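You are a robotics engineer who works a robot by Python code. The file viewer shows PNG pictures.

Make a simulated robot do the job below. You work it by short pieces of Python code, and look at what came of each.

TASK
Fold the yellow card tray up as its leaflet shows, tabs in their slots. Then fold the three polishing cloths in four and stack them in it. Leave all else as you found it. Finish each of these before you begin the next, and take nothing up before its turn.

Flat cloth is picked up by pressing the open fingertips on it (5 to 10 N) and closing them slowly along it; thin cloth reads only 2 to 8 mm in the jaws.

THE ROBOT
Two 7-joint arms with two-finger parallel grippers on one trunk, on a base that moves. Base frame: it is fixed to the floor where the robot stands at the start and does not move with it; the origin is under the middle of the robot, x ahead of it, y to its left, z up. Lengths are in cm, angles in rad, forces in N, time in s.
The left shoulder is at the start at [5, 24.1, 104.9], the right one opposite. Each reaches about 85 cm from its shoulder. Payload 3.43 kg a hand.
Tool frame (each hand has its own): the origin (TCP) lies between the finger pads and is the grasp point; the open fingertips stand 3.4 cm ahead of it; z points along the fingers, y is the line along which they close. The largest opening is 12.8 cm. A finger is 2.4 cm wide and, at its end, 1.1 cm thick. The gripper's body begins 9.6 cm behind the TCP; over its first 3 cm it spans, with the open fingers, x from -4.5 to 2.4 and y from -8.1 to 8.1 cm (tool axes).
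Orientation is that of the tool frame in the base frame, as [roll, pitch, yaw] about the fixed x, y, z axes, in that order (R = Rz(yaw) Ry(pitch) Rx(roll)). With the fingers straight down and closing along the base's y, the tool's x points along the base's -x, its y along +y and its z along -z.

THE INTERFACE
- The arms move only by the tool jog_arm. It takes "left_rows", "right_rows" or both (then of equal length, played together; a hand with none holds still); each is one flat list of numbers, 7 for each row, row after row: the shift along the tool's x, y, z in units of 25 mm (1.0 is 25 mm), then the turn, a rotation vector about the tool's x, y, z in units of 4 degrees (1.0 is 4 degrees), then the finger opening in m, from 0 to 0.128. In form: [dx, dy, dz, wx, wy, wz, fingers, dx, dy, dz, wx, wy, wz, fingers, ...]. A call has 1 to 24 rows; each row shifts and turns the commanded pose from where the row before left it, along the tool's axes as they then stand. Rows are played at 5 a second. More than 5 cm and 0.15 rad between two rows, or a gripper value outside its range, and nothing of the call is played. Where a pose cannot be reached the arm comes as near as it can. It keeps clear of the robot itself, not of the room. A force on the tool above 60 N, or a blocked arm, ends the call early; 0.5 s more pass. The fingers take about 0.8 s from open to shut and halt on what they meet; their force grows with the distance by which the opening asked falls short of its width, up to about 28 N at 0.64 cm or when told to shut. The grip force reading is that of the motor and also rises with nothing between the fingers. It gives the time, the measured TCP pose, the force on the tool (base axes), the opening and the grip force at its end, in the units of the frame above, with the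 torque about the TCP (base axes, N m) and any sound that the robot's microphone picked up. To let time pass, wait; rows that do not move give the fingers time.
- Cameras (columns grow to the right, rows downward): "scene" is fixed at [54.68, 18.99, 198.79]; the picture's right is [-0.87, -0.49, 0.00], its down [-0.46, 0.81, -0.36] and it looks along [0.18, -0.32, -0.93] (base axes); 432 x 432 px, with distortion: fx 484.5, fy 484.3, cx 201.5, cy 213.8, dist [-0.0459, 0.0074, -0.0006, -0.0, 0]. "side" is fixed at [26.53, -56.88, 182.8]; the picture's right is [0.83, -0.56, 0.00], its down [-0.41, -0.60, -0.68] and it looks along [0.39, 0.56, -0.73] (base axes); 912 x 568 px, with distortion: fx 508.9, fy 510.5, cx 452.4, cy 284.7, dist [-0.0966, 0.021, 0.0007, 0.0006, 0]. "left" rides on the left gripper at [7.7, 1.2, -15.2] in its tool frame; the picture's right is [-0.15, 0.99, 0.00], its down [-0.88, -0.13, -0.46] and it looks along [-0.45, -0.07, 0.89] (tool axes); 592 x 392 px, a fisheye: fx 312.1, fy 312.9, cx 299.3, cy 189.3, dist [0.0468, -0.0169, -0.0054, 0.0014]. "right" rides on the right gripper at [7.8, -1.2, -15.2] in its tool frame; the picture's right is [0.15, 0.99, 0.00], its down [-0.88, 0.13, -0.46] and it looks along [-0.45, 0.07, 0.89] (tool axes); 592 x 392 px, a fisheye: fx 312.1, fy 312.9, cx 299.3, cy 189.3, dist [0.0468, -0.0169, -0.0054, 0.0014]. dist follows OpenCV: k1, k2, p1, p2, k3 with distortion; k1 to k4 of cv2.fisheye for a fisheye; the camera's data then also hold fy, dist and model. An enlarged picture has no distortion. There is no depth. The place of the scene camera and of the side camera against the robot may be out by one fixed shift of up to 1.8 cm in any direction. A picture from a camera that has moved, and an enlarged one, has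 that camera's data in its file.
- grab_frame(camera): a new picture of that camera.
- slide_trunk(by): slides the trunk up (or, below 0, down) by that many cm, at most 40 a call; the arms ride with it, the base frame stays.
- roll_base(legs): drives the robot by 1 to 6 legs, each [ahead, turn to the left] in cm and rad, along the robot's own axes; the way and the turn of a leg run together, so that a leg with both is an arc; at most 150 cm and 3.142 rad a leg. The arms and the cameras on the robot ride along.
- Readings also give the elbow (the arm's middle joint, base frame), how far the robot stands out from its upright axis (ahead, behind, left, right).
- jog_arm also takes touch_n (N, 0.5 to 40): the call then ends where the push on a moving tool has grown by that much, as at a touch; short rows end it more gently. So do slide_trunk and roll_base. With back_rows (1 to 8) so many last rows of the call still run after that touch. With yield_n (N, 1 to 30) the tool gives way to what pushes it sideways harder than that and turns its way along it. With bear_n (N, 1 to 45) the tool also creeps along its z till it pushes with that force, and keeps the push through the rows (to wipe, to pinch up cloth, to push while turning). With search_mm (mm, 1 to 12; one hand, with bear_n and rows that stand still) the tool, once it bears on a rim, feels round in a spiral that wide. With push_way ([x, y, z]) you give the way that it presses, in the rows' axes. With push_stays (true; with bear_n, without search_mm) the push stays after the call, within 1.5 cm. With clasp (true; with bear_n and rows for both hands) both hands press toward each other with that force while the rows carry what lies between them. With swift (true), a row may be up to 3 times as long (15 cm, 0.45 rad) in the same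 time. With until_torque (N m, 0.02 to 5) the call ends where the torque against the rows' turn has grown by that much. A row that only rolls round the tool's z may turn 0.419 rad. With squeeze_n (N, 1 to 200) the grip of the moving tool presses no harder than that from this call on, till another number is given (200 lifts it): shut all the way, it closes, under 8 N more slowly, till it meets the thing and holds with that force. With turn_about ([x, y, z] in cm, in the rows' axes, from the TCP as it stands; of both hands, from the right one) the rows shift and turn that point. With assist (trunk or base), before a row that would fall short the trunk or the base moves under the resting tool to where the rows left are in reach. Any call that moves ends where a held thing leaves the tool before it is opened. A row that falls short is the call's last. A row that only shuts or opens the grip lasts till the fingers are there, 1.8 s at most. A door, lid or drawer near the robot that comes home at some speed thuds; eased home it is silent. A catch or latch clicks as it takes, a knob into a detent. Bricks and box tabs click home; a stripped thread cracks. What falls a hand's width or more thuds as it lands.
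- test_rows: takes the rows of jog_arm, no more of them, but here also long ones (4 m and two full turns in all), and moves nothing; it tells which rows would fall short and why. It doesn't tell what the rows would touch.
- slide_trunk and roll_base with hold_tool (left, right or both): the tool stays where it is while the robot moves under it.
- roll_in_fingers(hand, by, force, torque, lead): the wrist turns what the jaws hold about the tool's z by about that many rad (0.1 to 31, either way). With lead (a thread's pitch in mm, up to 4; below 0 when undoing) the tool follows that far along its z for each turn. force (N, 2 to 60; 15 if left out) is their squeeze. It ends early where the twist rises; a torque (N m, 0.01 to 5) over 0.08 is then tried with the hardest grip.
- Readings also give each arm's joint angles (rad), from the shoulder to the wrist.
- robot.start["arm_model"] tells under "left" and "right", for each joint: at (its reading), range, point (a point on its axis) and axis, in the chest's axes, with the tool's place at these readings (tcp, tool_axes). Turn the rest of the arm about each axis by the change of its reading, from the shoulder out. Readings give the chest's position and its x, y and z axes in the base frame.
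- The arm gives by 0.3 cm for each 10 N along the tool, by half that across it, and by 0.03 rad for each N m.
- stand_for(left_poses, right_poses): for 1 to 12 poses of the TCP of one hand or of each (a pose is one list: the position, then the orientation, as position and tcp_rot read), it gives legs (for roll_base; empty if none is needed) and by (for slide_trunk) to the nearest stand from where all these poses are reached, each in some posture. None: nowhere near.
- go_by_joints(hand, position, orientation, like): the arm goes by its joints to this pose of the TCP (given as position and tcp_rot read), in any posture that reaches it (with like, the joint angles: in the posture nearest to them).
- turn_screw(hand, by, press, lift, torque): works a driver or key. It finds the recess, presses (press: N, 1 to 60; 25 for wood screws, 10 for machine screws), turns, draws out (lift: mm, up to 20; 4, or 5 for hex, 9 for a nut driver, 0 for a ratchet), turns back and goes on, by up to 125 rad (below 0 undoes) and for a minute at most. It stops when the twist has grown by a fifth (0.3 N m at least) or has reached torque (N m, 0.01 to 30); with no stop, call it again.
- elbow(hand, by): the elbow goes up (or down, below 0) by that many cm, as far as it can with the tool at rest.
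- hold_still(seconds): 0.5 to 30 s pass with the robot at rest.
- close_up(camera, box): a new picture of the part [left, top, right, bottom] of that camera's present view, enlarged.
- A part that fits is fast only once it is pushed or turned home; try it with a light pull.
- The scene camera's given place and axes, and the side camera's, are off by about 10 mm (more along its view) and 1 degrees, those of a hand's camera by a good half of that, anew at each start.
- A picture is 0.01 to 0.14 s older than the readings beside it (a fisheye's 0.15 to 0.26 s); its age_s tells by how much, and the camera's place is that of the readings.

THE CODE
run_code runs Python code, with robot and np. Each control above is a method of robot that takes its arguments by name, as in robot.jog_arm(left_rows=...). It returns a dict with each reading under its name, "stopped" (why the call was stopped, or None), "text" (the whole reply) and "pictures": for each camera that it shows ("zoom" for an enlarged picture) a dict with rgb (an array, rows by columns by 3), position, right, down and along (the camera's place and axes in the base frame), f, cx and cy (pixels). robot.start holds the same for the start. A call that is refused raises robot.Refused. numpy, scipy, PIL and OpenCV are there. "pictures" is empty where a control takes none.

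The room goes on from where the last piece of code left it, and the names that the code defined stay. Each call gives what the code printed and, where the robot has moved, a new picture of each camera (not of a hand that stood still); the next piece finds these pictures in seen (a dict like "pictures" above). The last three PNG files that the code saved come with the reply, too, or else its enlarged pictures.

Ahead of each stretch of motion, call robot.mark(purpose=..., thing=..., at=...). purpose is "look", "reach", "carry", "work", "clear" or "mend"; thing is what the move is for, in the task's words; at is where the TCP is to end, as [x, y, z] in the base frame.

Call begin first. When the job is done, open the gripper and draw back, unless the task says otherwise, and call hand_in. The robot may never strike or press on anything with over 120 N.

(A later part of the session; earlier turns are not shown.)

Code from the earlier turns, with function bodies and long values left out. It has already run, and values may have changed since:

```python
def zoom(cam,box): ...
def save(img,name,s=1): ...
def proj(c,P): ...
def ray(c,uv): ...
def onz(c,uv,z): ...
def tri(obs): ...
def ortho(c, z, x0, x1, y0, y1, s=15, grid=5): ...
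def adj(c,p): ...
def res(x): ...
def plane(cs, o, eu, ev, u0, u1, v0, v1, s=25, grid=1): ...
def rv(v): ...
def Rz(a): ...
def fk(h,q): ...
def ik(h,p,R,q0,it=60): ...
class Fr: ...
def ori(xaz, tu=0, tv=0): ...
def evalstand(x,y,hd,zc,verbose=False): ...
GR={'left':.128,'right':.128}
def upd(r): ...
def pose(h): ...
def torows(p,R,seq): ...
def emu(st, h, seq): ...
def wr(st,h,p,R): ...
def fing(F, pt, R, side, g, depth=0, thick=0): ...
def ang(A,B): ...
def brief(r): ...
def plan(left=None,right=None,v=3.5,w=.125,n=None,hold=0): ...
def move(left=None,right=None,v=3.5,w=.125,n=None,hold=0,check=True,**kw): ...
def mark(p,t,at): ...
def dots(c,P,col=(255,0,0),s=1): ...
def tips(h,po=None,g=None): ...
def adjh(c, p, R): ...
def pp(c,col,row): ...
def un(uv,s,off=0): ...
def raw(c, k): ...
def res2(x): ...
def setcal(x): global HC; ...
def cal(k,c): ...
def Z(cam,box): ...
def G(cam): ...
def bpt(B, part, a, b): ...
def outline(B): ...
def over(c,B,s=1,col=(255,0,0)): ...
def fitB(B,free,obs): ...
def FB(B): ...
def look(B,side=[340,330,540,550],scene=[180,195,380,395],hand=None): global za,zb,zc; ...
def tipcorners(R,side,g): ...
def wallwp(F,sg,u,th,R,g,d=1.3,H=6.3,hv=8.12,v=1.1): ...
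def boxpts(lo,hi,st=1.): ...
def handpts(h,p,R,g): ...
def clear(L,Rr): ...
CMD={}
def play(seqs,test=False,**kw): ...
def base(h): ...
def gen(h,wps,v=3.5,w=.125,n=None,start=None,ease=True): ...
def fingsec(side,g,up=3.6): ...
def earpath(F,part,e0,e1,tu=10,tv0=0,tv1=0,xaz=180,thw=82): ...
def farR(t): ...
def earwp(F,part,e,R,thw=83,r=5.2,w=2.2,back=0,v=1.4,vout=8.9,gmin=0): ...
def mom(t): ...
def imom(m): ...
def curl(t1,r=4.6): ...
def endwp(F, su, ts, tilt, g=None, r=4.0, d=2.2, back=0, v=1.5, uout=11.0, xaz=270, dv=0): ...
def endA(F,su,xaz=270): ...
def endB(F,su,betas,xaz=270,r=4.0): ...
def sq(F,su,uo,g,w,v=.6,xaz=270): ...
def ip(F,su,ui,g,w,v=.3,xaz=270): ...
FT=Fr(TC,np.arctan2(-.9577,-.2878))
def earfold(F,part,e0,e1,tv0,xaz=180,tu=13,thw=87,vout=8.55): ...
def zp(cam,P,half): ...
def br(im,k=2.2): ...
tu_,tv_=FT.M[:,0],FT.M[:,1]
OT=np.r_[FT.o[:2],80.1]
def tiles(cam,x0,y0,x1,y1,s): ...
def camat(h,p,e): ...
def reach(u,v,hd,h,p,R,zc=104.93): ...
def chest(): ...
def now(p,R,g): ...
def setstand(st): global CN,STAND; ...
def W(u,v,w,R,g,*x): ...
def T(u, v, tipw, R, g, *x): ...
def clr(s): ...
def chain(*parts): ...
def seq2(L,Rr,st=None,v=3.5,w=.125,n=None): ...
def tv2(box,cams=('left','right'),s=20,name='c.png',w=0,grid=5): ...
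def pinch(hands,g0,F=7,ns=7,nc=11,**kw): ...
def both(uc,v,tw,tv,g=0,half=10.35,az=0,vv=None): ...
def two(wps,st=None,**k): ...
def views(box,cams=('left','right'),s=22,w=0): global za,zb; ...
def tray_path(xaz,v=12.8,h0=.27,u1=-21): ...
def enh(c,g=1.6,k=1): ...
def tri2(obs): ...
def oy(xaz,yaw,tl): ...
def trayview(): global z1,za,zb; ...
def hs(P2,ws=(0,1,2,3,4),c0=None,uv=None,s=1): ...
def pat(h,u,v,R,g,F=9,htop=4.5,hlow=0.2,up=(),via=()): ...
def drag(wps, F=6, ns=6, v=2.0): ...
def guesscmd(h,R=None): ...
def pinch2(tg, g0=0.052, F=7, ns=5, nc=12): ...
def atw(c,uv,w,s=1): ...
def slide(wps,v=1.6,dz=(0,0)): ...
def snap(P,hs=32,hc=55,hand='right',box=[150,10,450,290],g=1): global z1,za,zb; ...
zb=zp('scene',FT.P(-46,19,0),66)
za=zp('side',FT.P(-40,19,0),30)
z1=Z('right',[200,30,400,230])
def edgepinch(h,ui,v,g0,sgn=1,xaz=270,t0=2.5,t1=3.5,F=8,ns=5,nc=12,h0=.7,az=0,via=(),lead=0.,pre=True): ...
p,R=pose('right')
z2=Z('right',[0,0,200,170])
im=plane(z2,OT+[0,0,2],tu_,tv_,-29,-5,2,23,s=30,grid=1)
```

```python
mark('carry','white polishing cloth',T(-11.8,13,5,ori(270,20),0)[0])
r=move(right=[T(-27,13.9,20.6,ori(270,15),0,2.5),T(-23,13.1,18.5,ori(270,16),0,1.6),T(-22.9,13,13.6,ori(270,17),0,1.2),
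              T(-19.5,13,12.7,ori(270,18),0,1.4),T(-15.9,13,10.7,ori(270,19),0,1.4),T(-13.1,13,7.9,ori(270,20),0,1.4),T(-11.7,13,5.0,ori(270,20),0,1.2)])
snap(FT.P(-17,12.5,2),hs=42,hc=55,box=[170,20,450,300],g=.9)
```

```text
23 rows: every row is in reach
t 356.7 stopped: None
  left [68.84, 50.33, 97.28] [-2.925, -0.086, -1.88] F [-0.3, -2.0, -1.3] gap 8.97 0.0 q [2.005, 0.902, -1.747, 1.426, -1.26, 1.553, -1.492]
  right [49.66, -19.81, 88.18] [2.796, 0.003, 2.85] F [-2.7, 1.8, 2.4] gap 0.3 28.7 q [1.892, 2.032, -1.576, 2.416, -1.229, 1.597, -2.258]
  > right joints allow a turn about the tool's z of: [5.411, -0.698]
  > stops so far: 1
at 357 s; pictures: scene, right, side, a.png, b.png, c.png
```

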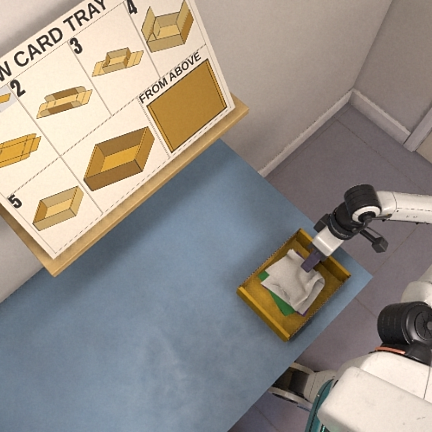

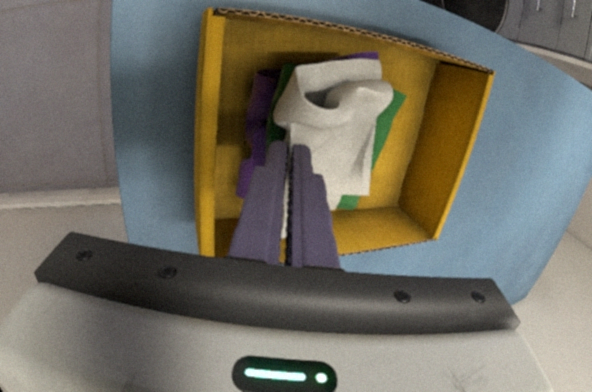

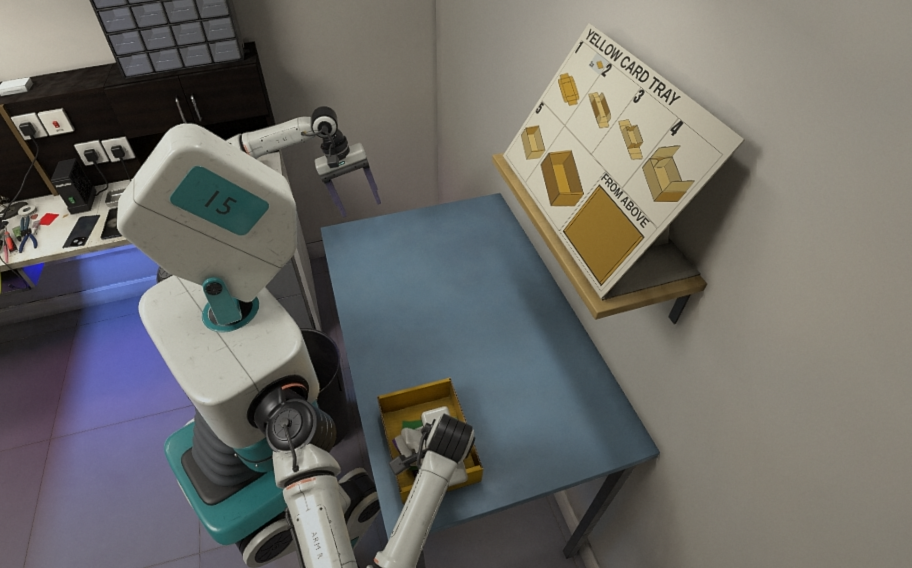

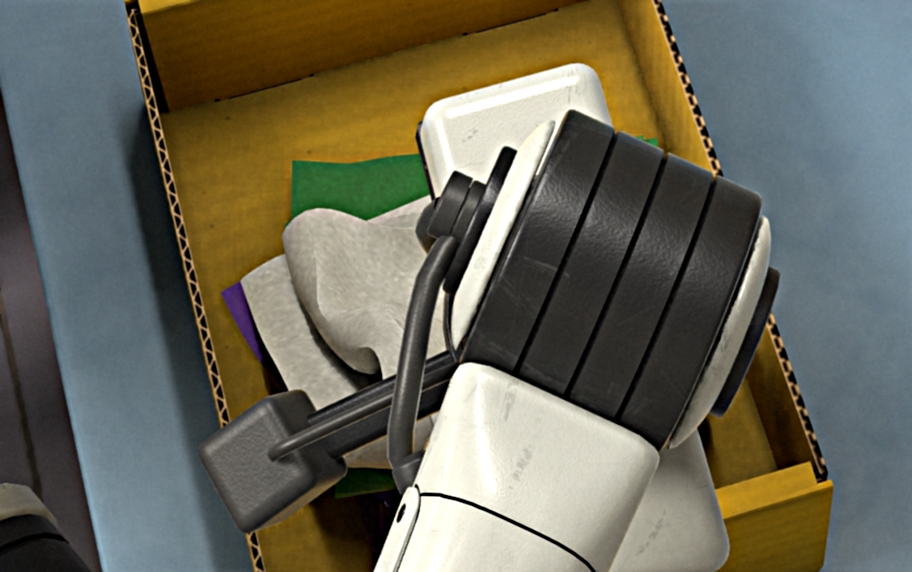

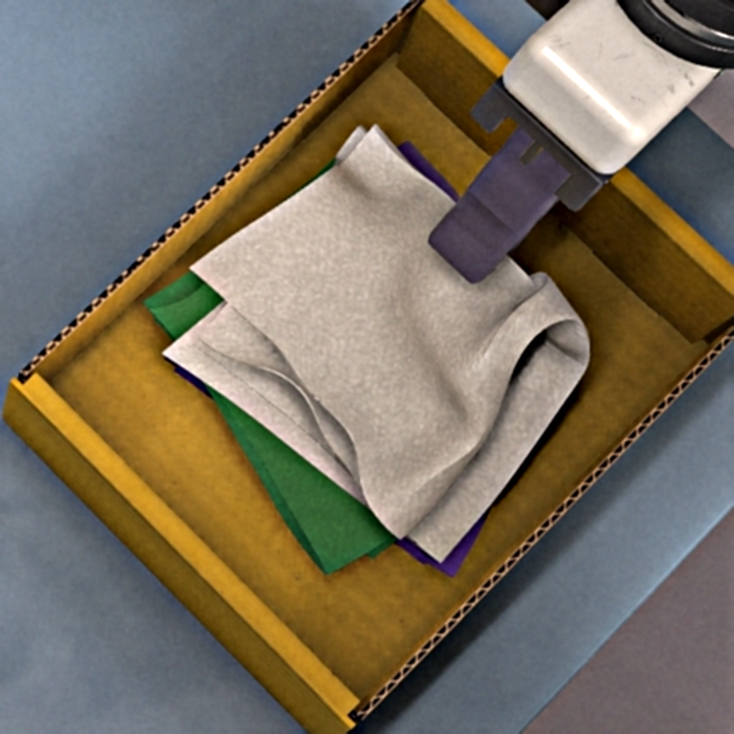

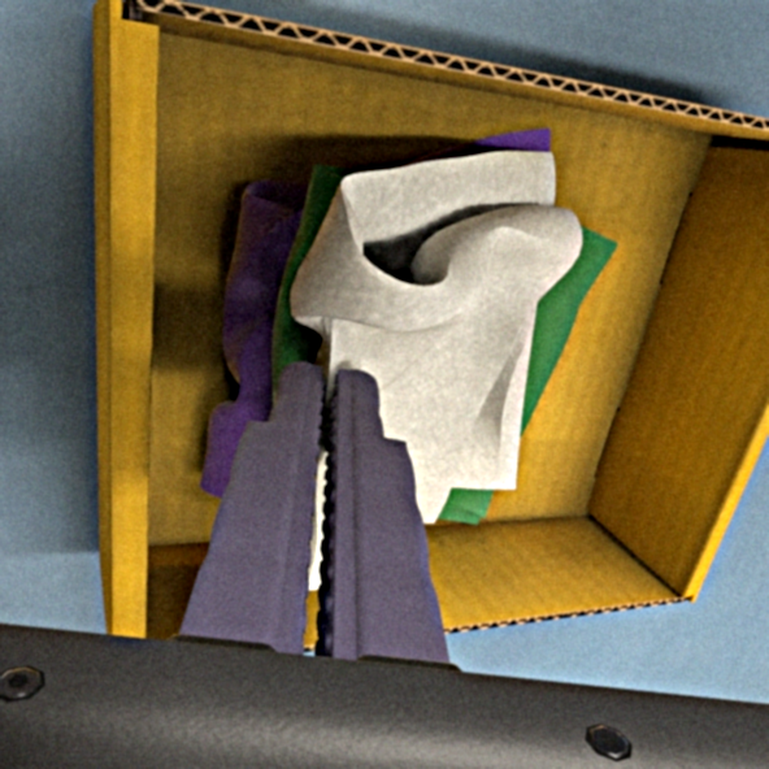

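```python
im=[plane(c,OT+[0,0,w],tu_,tv_,-29,-5,2,23,s=30,grid=1) for c,w in((z1,2.5),(zb,2.5))]
save(np.concatenate([enh(x,1.1,.5) for x in im],1),'c.png')
print('lower near-left',tri2([(za,(242,277),1),(zb,(443,563),1.7),(z1,(552,152),1.3)]))
print('upper near-left',tri2([(za,(297,215),1),(zb,(400,540),1.7),(z1,(580,225),1.3)]))
print('lower far-left',tri2([(zb,(163,353),1.7),(z1,(516,489),1.3)]))
print('upper far-left',tri2([(zb,(190,268),1.7),(z1,(436,523),1.3)]))
print('near-right',tri2([(zb,(588,358),1.7),(z1,(343,180),1.3)]))
print('near-right top',tri2([(zb,(540,273),1.7),(z1,(297,315),1.3)]))
print('ridge',tri2([(zb,(520,350),1.7),(z1,(430,284),1.3)]))
```

```text
lower near-left (array([-19.9,   5.9,   0.7]), [0.08, 0.08, 0.02])
upper near-left (array([-20.8,   7.8,   2.1]), [0.29, 0.34, 0.07])
lower far-left (array([-21.8,  18.2,   1.2]), [0.0, 0.0])
upper far-left (array([-18.7,  19.8,   0.8]), [0.02, 0.02])
near-right (array([-11.6,   7.2,   4.3]), [0.06, 0.06])
near-right top (array([-10.7,  10.5,   4.7]), [0.04, 0.04])
ridge (array([-13.7,   9.1,   5.9]), [0.03, 0.03])
at 357 s; pictures: c.png
```

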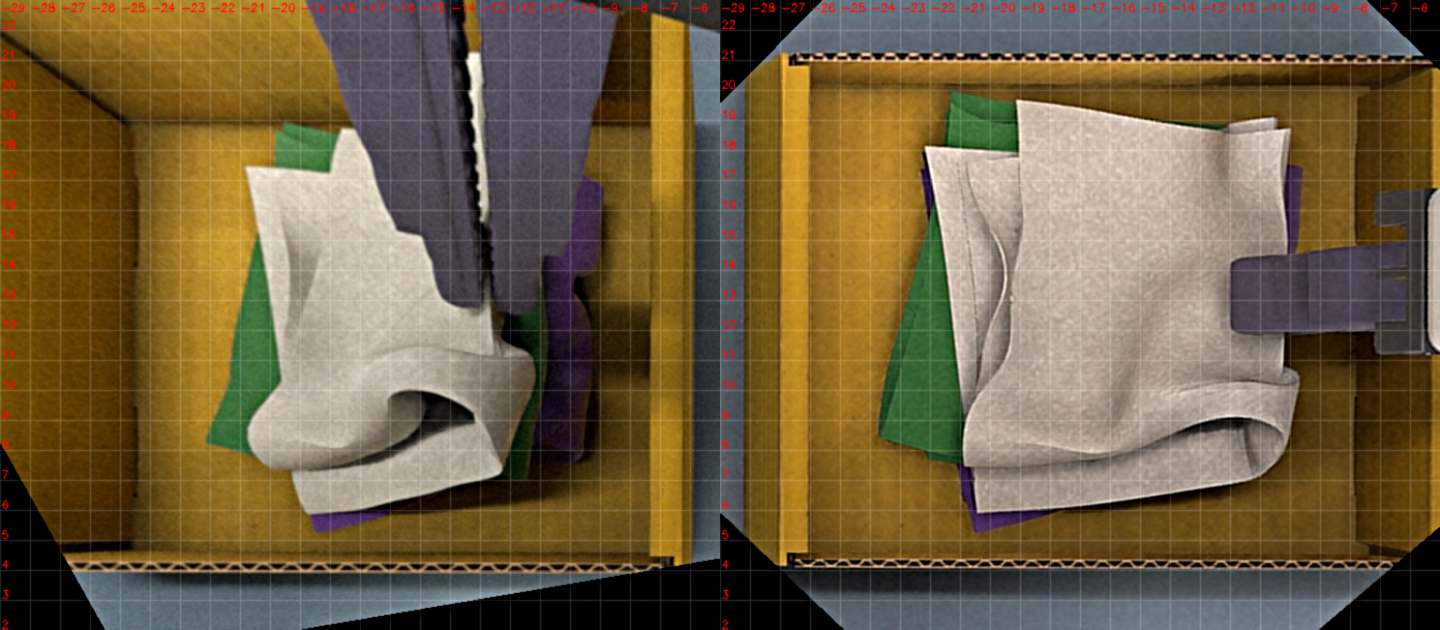

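```python
mark('carry','white polishing cloth',T(-11.7,13,2.7,ori(270,16),0)[0])
r=move(right=[T(-11.7,13,2.7,ori(270,16),0,.9)])
mark('clear','white polishing cloth',T(-12,13,9.5,ori(270,16),.02)[0])
p,R,_=T(-11.7,13,2.7,ori(270,16),0)
seq=[T(-11.7,13,2.7,ori(270,16),.008),T(-11.95,13,2.7,ori(270,16),.014),T(-12.2,13,2.7,ori(270,16),.02),T(-12.2,13,2.7,ori(270,16),.02),T(-12.2,13,2.7,ori(270,16),.02)]
seq+=gen('right',[T(-12.2,13,9.5,ori(270,16),.02,1.6)],start=seq[-1])
r=play({'right':seq},squeeze_n=200)
snap(FT.P(-17,12.5,2),hs=42,hc=55,box=[170,20,450,300],g=.9)
```

```text
4 rows: every row is in reach
t 358.1 stopped: None
  left [68.84, 50.33, 97.28] [-2.925, -0.084, -1.88] F [-0.3, -1.9, -1.3] gap 8.97 0.0 q [2.005, 0.902, -1.747, 1.426, -1.26, 1.553, -1.492]
  right [49.62, -19.66, 85.94] [2.861, -0.002, 2.85] F [-1.8, -1.6, 2.4] gap 0.3 28.2 q [1.84, 2.002, -1.621, 2.447, -1.319, 1.559, -2.222]
  > right joints allow a turn about the tool's z of: [5.236, -0.698]
  > stops so far: 1
t 360.9 stopped: None
  left [68.84, 50.33, 97.28] [-2.925, -0.084, -1.88] F [0.5, -1.1, -0.6] gap 8.97 0.1 q [2.005, 0.902, -1.747, 1.426, -1.26, 1.553, -1.492]
  right [49.85, -19.3, 92.81] [2.861, -0.002, 2.85] F [-1.9, 0.5, 0.4] gap 1.98 0.1 q [1.941, 1.89, -1.428, 2.384, -1.121, 1.751, -2.101]
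  > right joints allow a turn about the tool's z of: [5.236, -0.873]
  > stops so far: 1
at 361 s; pictures: scene, right, side, a.png, b.png, c.png
```

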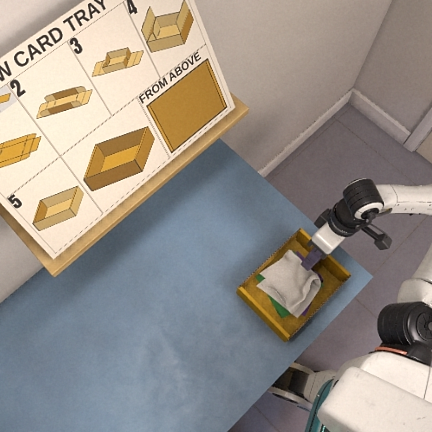

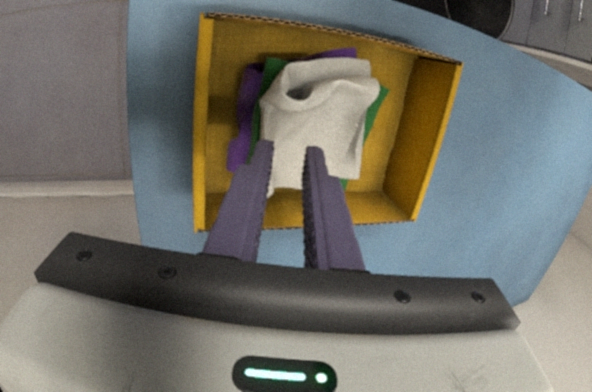

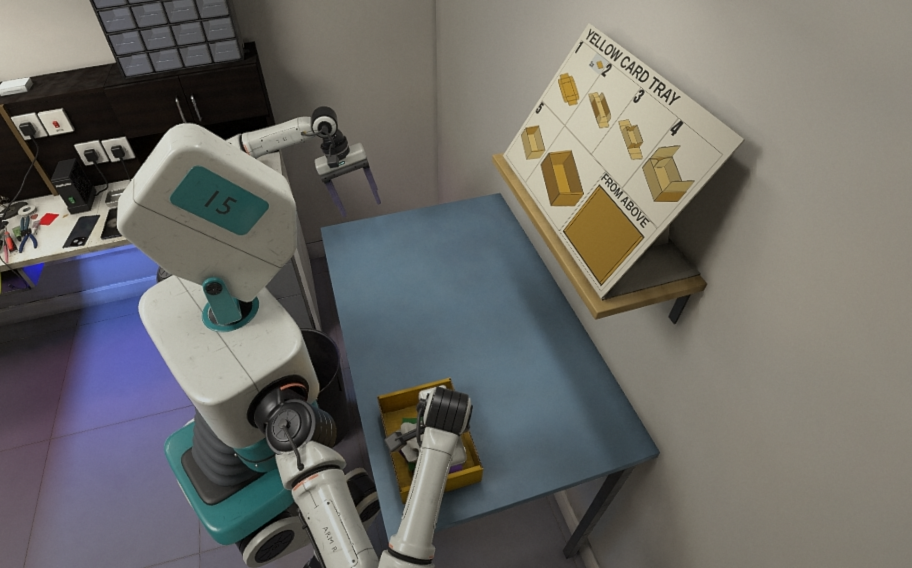

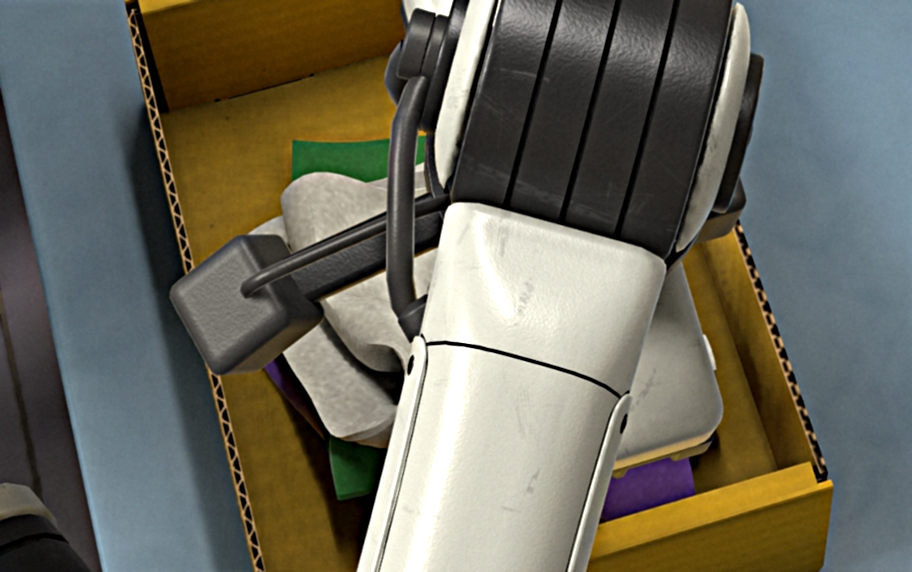

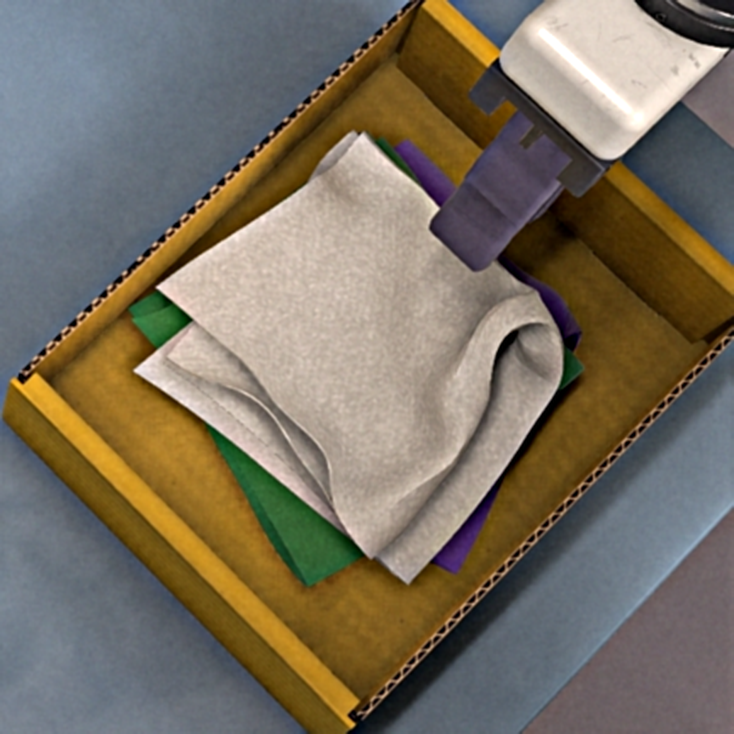

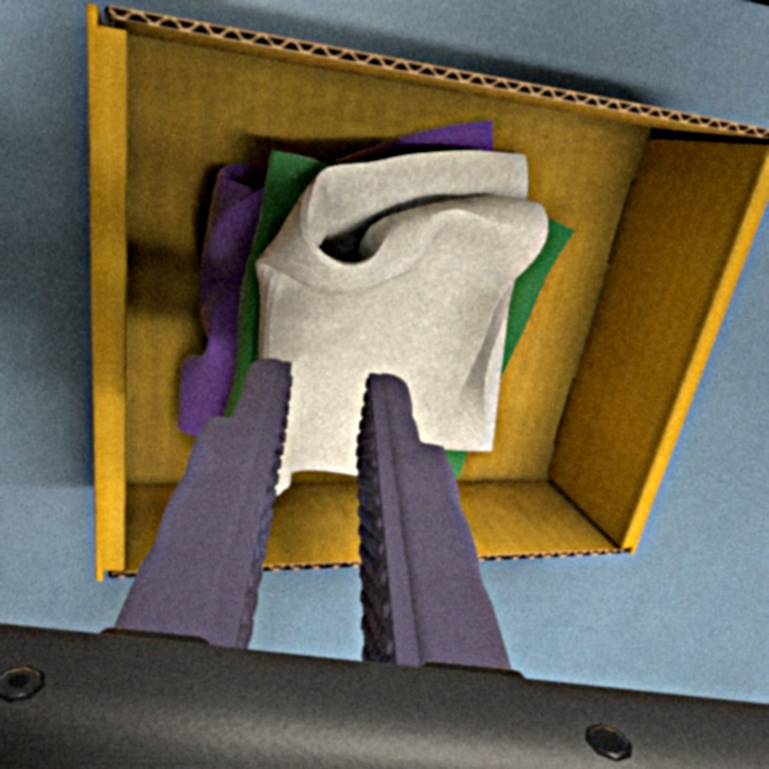

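```python
im=[plane(c,OT+[0,0,w],tu_,tv_,-29,-5,2,23,s=30,grid=1) for c,w in((z1,2.5),(zb,2.5))]
save(np.concatenate([enh(x,1.0,.5) for x in im],1),'c.png')
print('lower near-left',tri2([(zb,(409,583),1.7),(z1,(525,155),1.3)]))
print('upper near-left',tri2([(za,(300,178),1),(zb,(372,559),1.7),(z1,(546,212),1.3)]))
print('lower far-left',tri2([(zb,(134,370),1.7),(z1,(493,451),1.3)]))
print('near-right',tri2([(za,(335,437),1),(zb,(562,368),1.7),(z1,(322,168),1.3)]))
print('near-right top',tri2([(zb,(538,292),1.7),(z1,(257,263),1.3)]))
print('ridge',tri2([(za,(385,370),1),(zb,(510,335),1.7),(z1,(350,262),1.3)]))
print('far-right',tri2([(zb,(361,133),1.7),(z1,(278,494),1.3)]))
z3=zp('scene',FT.P(-14.5,9,3),30);save(enh(z3,.95,.8),'b.png',2)
z4=Z('right',[255,45,385,125]);save(enh(z4,1.0,.8),'a.png',1.5)
```

```text
lower near-left (array([-21.4,   6.2,   0.7]), [0.01, 0.01])
upper near-left (array([-22. ,   8.1,   2.1]), [0.44, 0.36, 0.09])
lower far-left (array([-23. ,  18.5,   0.9]), [0.01, 0.01])
near-right (array([-12.6,   7.4,   4.1]), [0.09, 0.21, 0.17])
near-right top (array([-10.9,  10.2,   4. ]), [0.12, 0.12])
ridge (array([-13.4,   9.6,   5.6]), [0.34, 0.16, 0.18])
far-right (array([-11.9,  18.3,   5.4]), [0.3, 0.3])
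at 361 s; pictures: c.png, b.png, a.png
```

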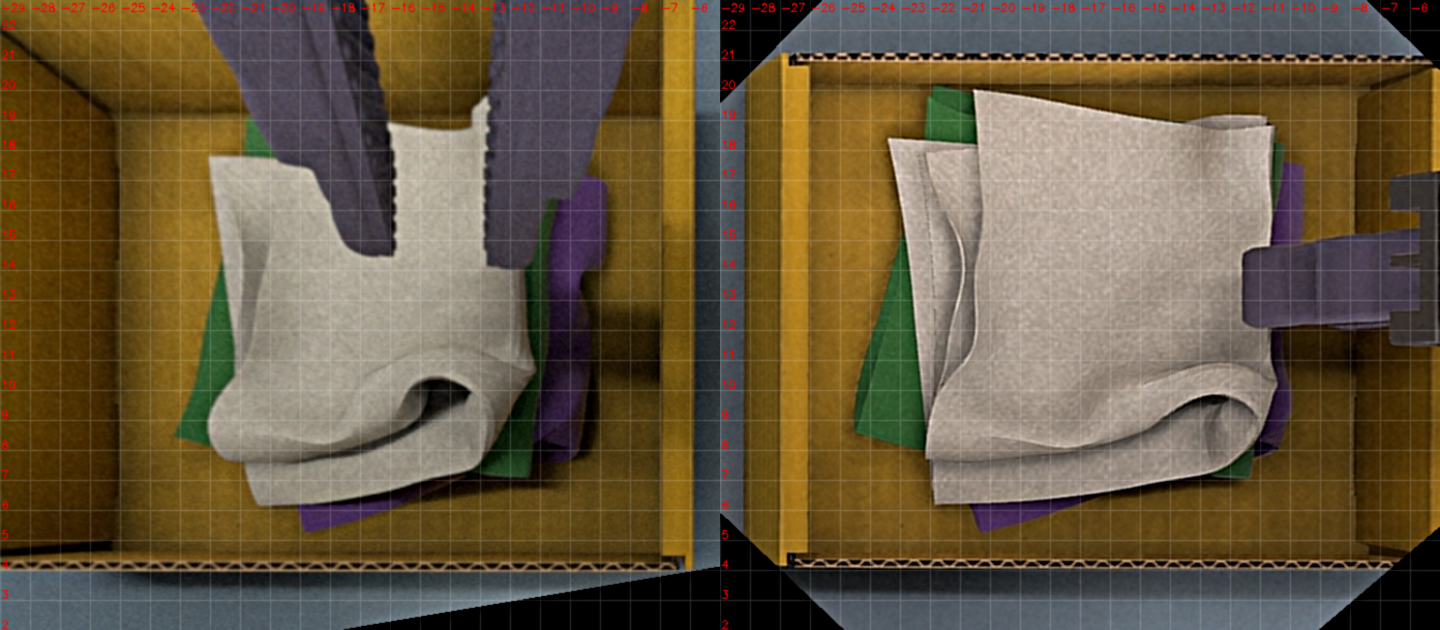

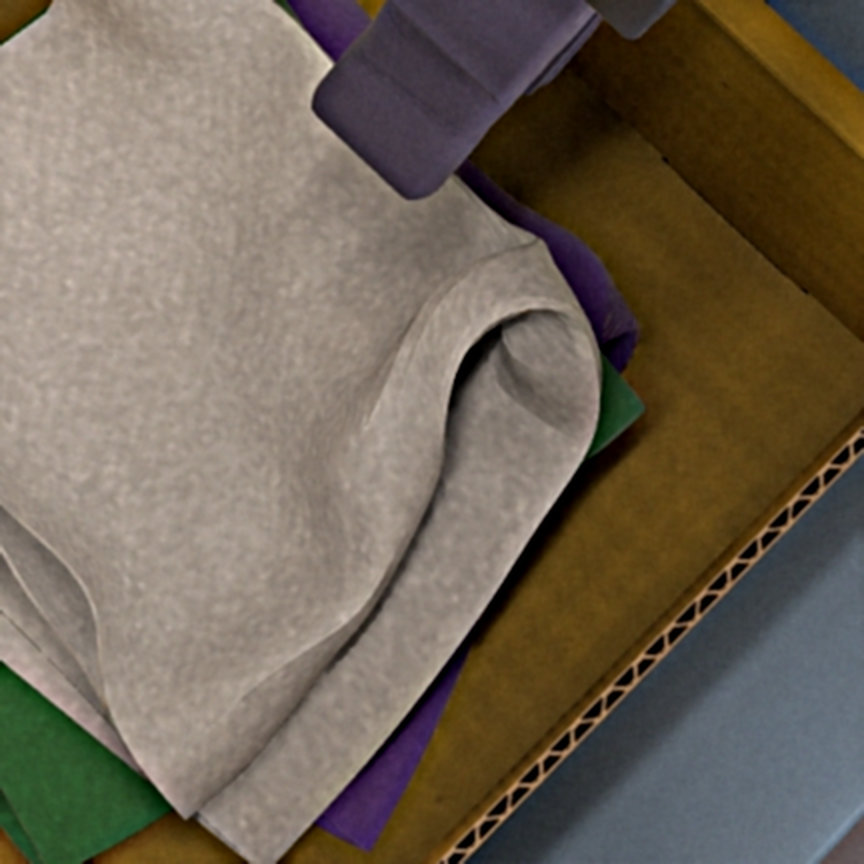

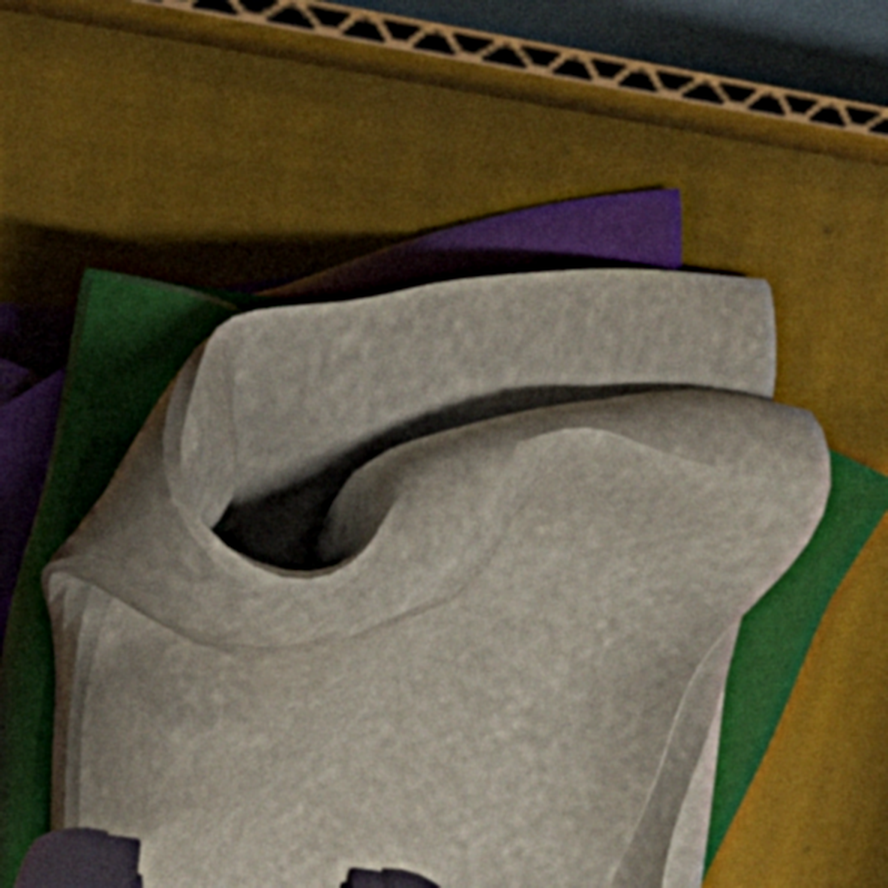

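```python
Rp=ori(278,0,11);g=.02
mark('work','white polishing cloth',T(-14,8.6,1.0,Rp,g)[0])
way=[T(-13.8,13.0,7.0,ori(276,4,8),g,2.0),T(-14,12.5,5.0,Rp,g,1.2),T(-14,9.6,4.4,Rp,g,1.0),T(-14,8.7,3.6,Rp,g,1.0)]
s=plan(right=way+[T(-14,8.6,0.3,Rp,g,1.0)])
ok=play(s,test=True)
if ok:
    r=move(right=way,check=False)
    s=gen('right',[T(-14,8.6,0.3,Rp,g)],v=.6,ease=False)
    rows=torows(*base('right'),s)+[0,0,0,0,0,0,g]*1+[0,0,-.6,0,0,0,g]+[0,0,-1.,0,0,0,g]*2
    r=upd(robot.jog_arm(right_rows=[float(x) for x in rows],touch_n=9,back_rows=4));brief(r);CMD['right']=None;GR['right']=g
    snap(FT.P(-17,12.5,2),hs=42,hc=55,box=[170,20,450,300],g=.9)
```

```text
13 rows: every row is in reach
t 363.2 stopped: None
  left [68.84, 50.33, 97.28] [-2.927, -0.086, -1.88] F [1.4, -0.6, -0.2] gap 8.97 0.1 q [2.005, 0.902, -1.747, 1.426, -1.26, 1.553, -1.492]
  right [47.16, -15.51, 86.92] [3.11, -0.19, 2.99] F [-1.8, -0.7, 1.6] gap 1.98 0.1 q [1.751, 1.6, -1.532, 2.468, -1.213, 1.751, -1.925]
  > right joints allow a turn about the tool's z of: [4.887, -1.047]
  > stops so far: 1
t 366.1 stopped: None
  left [68.85, 50.33, 97.29] [-2.925, -0.084, -1.88] F [0.2, -1.1, -1.1] gap 8.97 0.0 q [2.005, 0.902, -1.747, 1.426, -1.26, 1.553, -1.492]
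  right [48.26, -15.91, 91.02] [3.117, -0.183, 2.991] F [-2.1, -0.9, 1.2] gap 1.98 0.1 q [1.792, 1.548, -1.414, 2.391, -1.096, 1.864, -1.906]
  > right joints allow a turn about the tool's z of: [4.887, -1.047]
  > a touch in row 7; it went on from row 8
  > stops so far: 1
at 366 s; pictures: scene, right, side, a.png, b.png, c.png
```

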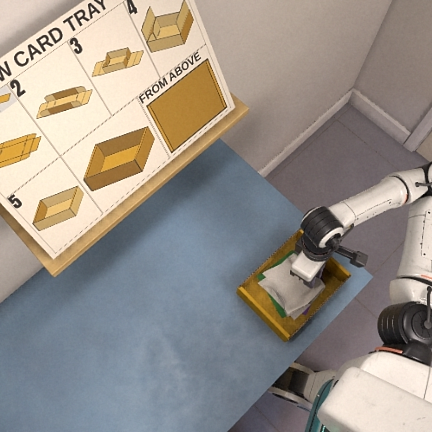

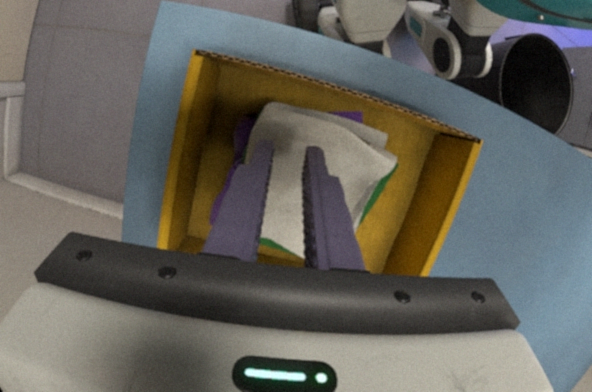

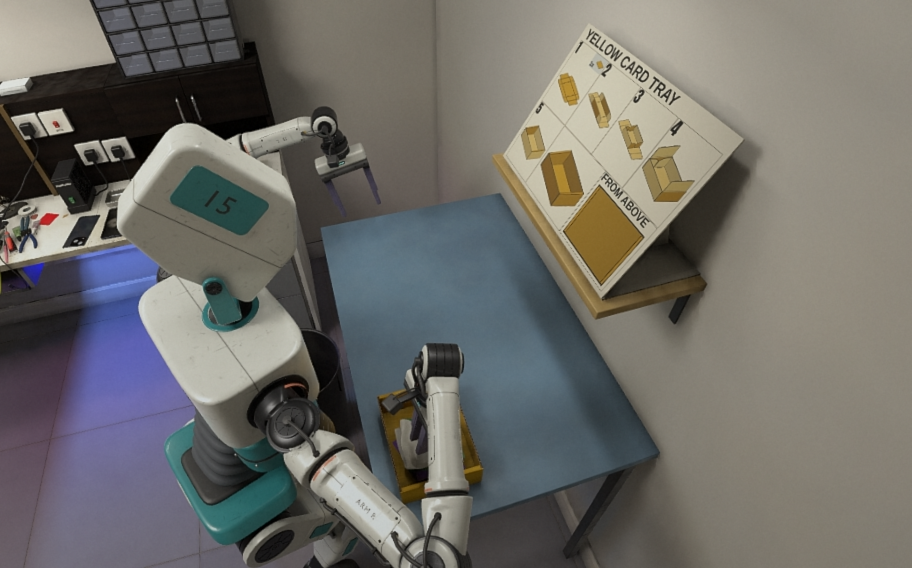

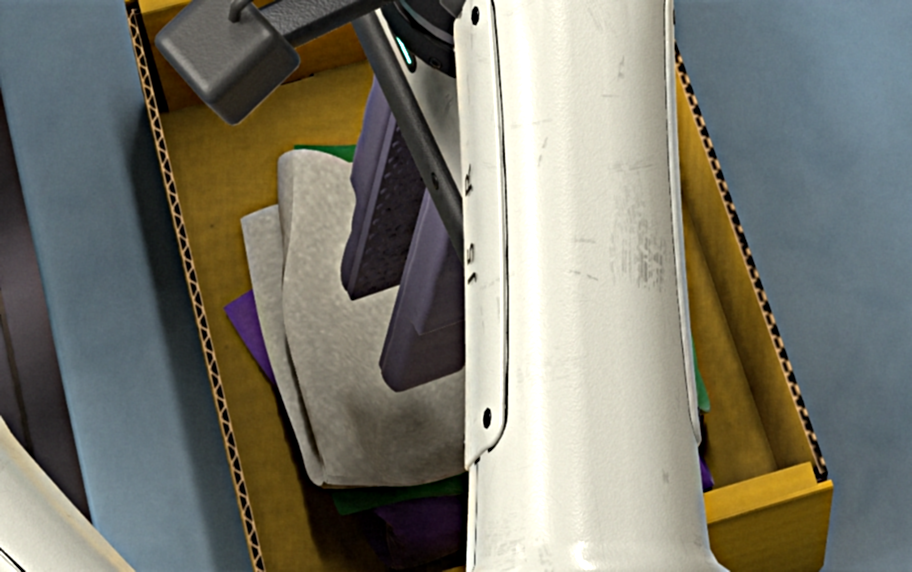

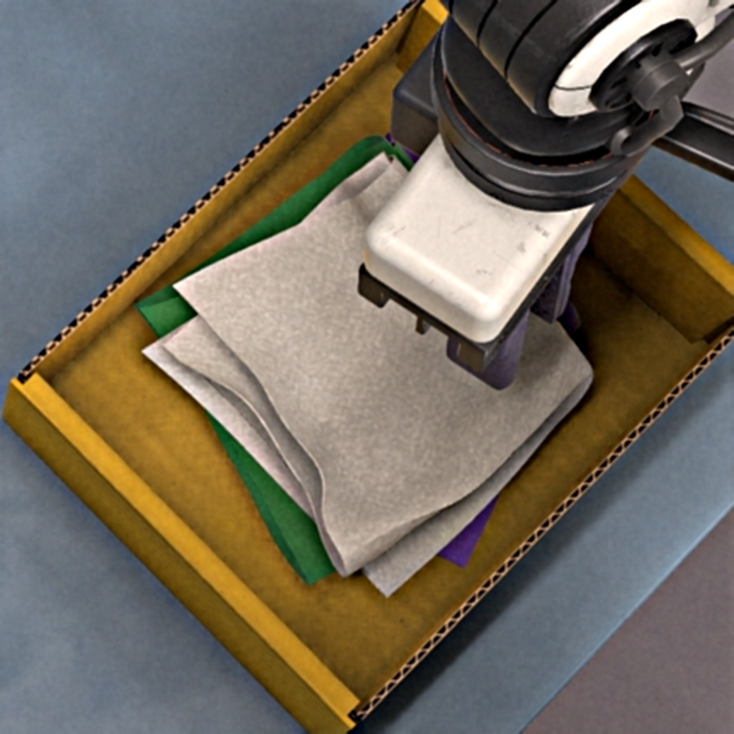

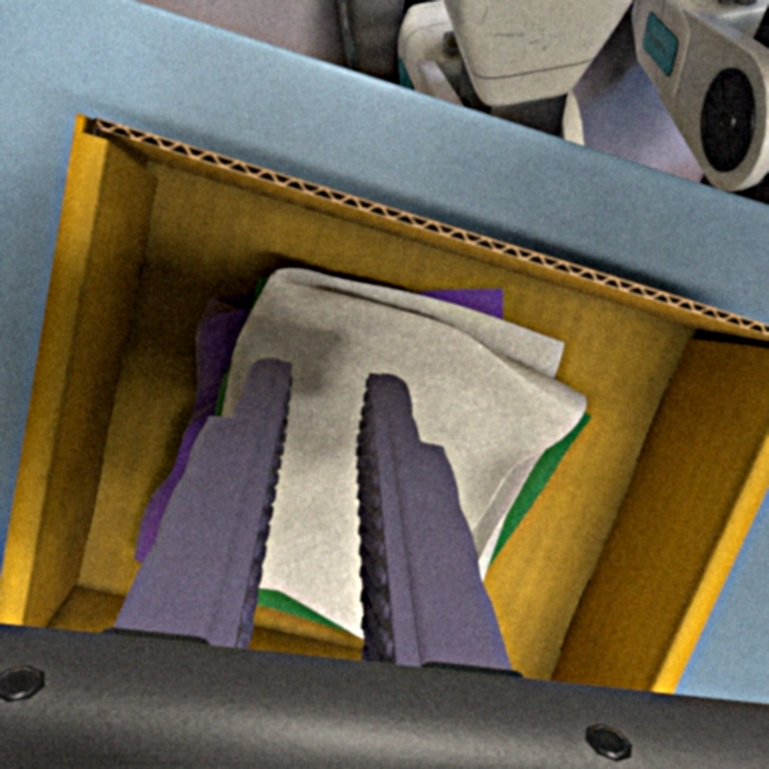

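```python
im=[plane(c,OT+[0,0,w],tu_,tv_,-29,-5,2,23,s=30,grid=1) for c,w in((z1,2.5),(zb,2.5))]
save(np.concatenate([enh(x,1.0,.5) for x in im],1),'c.png')
print('lower near-left',tri2([(za,(241,216),1),(zb,(387,597),1.7),(z1,(563,343),1.3)]))
print('upper near-left',tri2([(za,(285,151),1),(zb,(345,577),1.7),(z1,(585,400),1.3)]))
print('near-right',tri2([(za,(320,484),1),(zb,(593,375),1.7),(z1,(280,269),1.3)]))
print('green near-left',tri2([(za,(294,146),1),(zb,(311,584),1.7),(z1,(590,416),1.3)]))
print('purple near-left',tri2([(za,(223,306),1),(zb,(462,568),1.7),(z1,(503,290),1.3)]))
print([FT.inv(x).round(1) for x in tips('right')])
z3=zp('scene',FT.P(-19,14,2),32);save(enh(z3,.95,.8),'b.png',2)
```

```text
lower near-left (array([-22.3,   6.5,   0.5]), [0.13, 0.08, 0.18])
upper near-left (array([-23.2,   8.1,   2.2]), [0.16, 0.22, 0.15])
near-right (array([-11.6,   6.7,   3.2]), [0.08, 0.05, 0.11])
green near-left (array([-24. ,   8.7,   1. ]), [0.2, 0.1, 0.25])
purple near-left (array([-19.5,   5.3,   0.3]), [0.13, 0.07, 0.19])
[array([-13.1,  11.2,   7.2]), array([-12.8,   8.9,   7.7]), array([-15.1,  11. ,   7.3]), array([-14.8,   8.6,   7.7])]
at 366 s; pictures: c.png, b.png
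```

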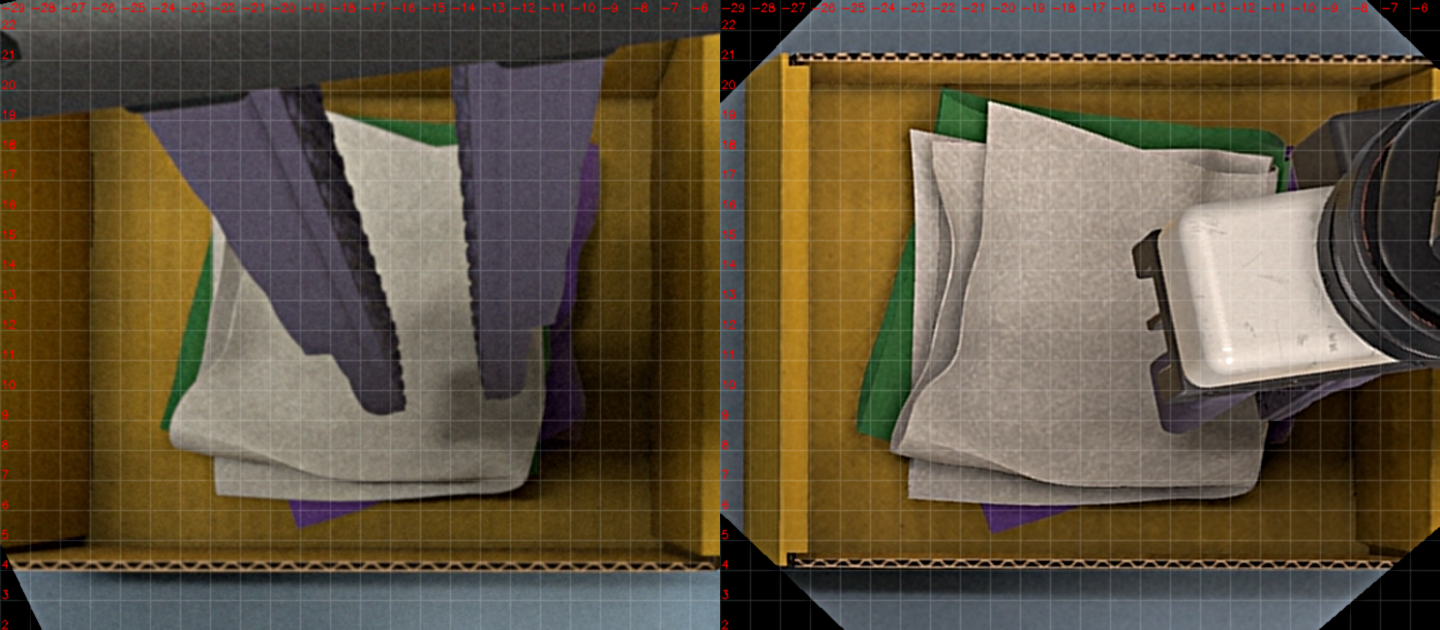

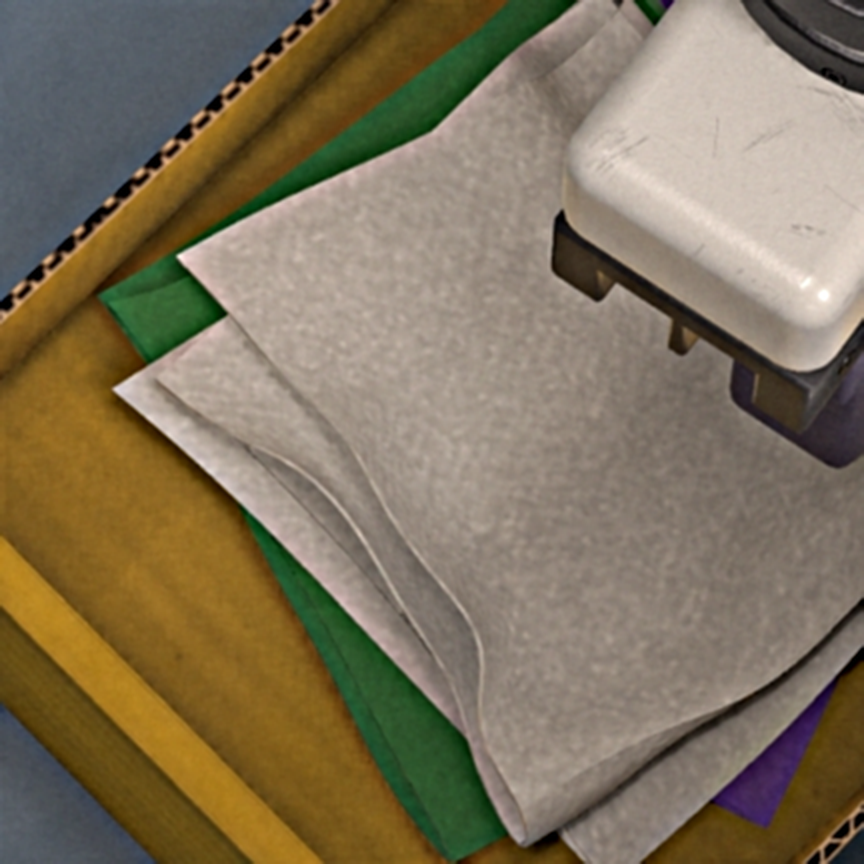

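```python
Rf=ori(272,10,4)
mark('clear','white polishing cloth',T(-11.5,18,21,Rf,.09)[0])
r=move(right=[T(-13.6,12,12,ori(276,3,9),.04,3),T(-11.5,18,21,Rf,.09,3.5)])
z1=Z('right',[230,20,450,240]);zb=zp('scene',FT.P(-17,12.5,1),50);za=zp('side',FT.P(-17,12.5,1),42)
save(enh(z1,1.2,.7),'c.png',1.3);save(enh(za,1.5,.7),'a.png');save(enh(zb,1.1,.8),'b.png',2)
```

```text
6 rows: right hand would fall short: row 6 (row 6: joint 1, 6 at its end (1 is at the shoulder); short by 0.9 cm and 0.017 rad; another posture of the arm reaches the last pose; with assist the robot looks for a place from which the rows are in reach)
NOT MOVED
at 366 s; pictures: scene, side, c.png, a.png, b.png
```

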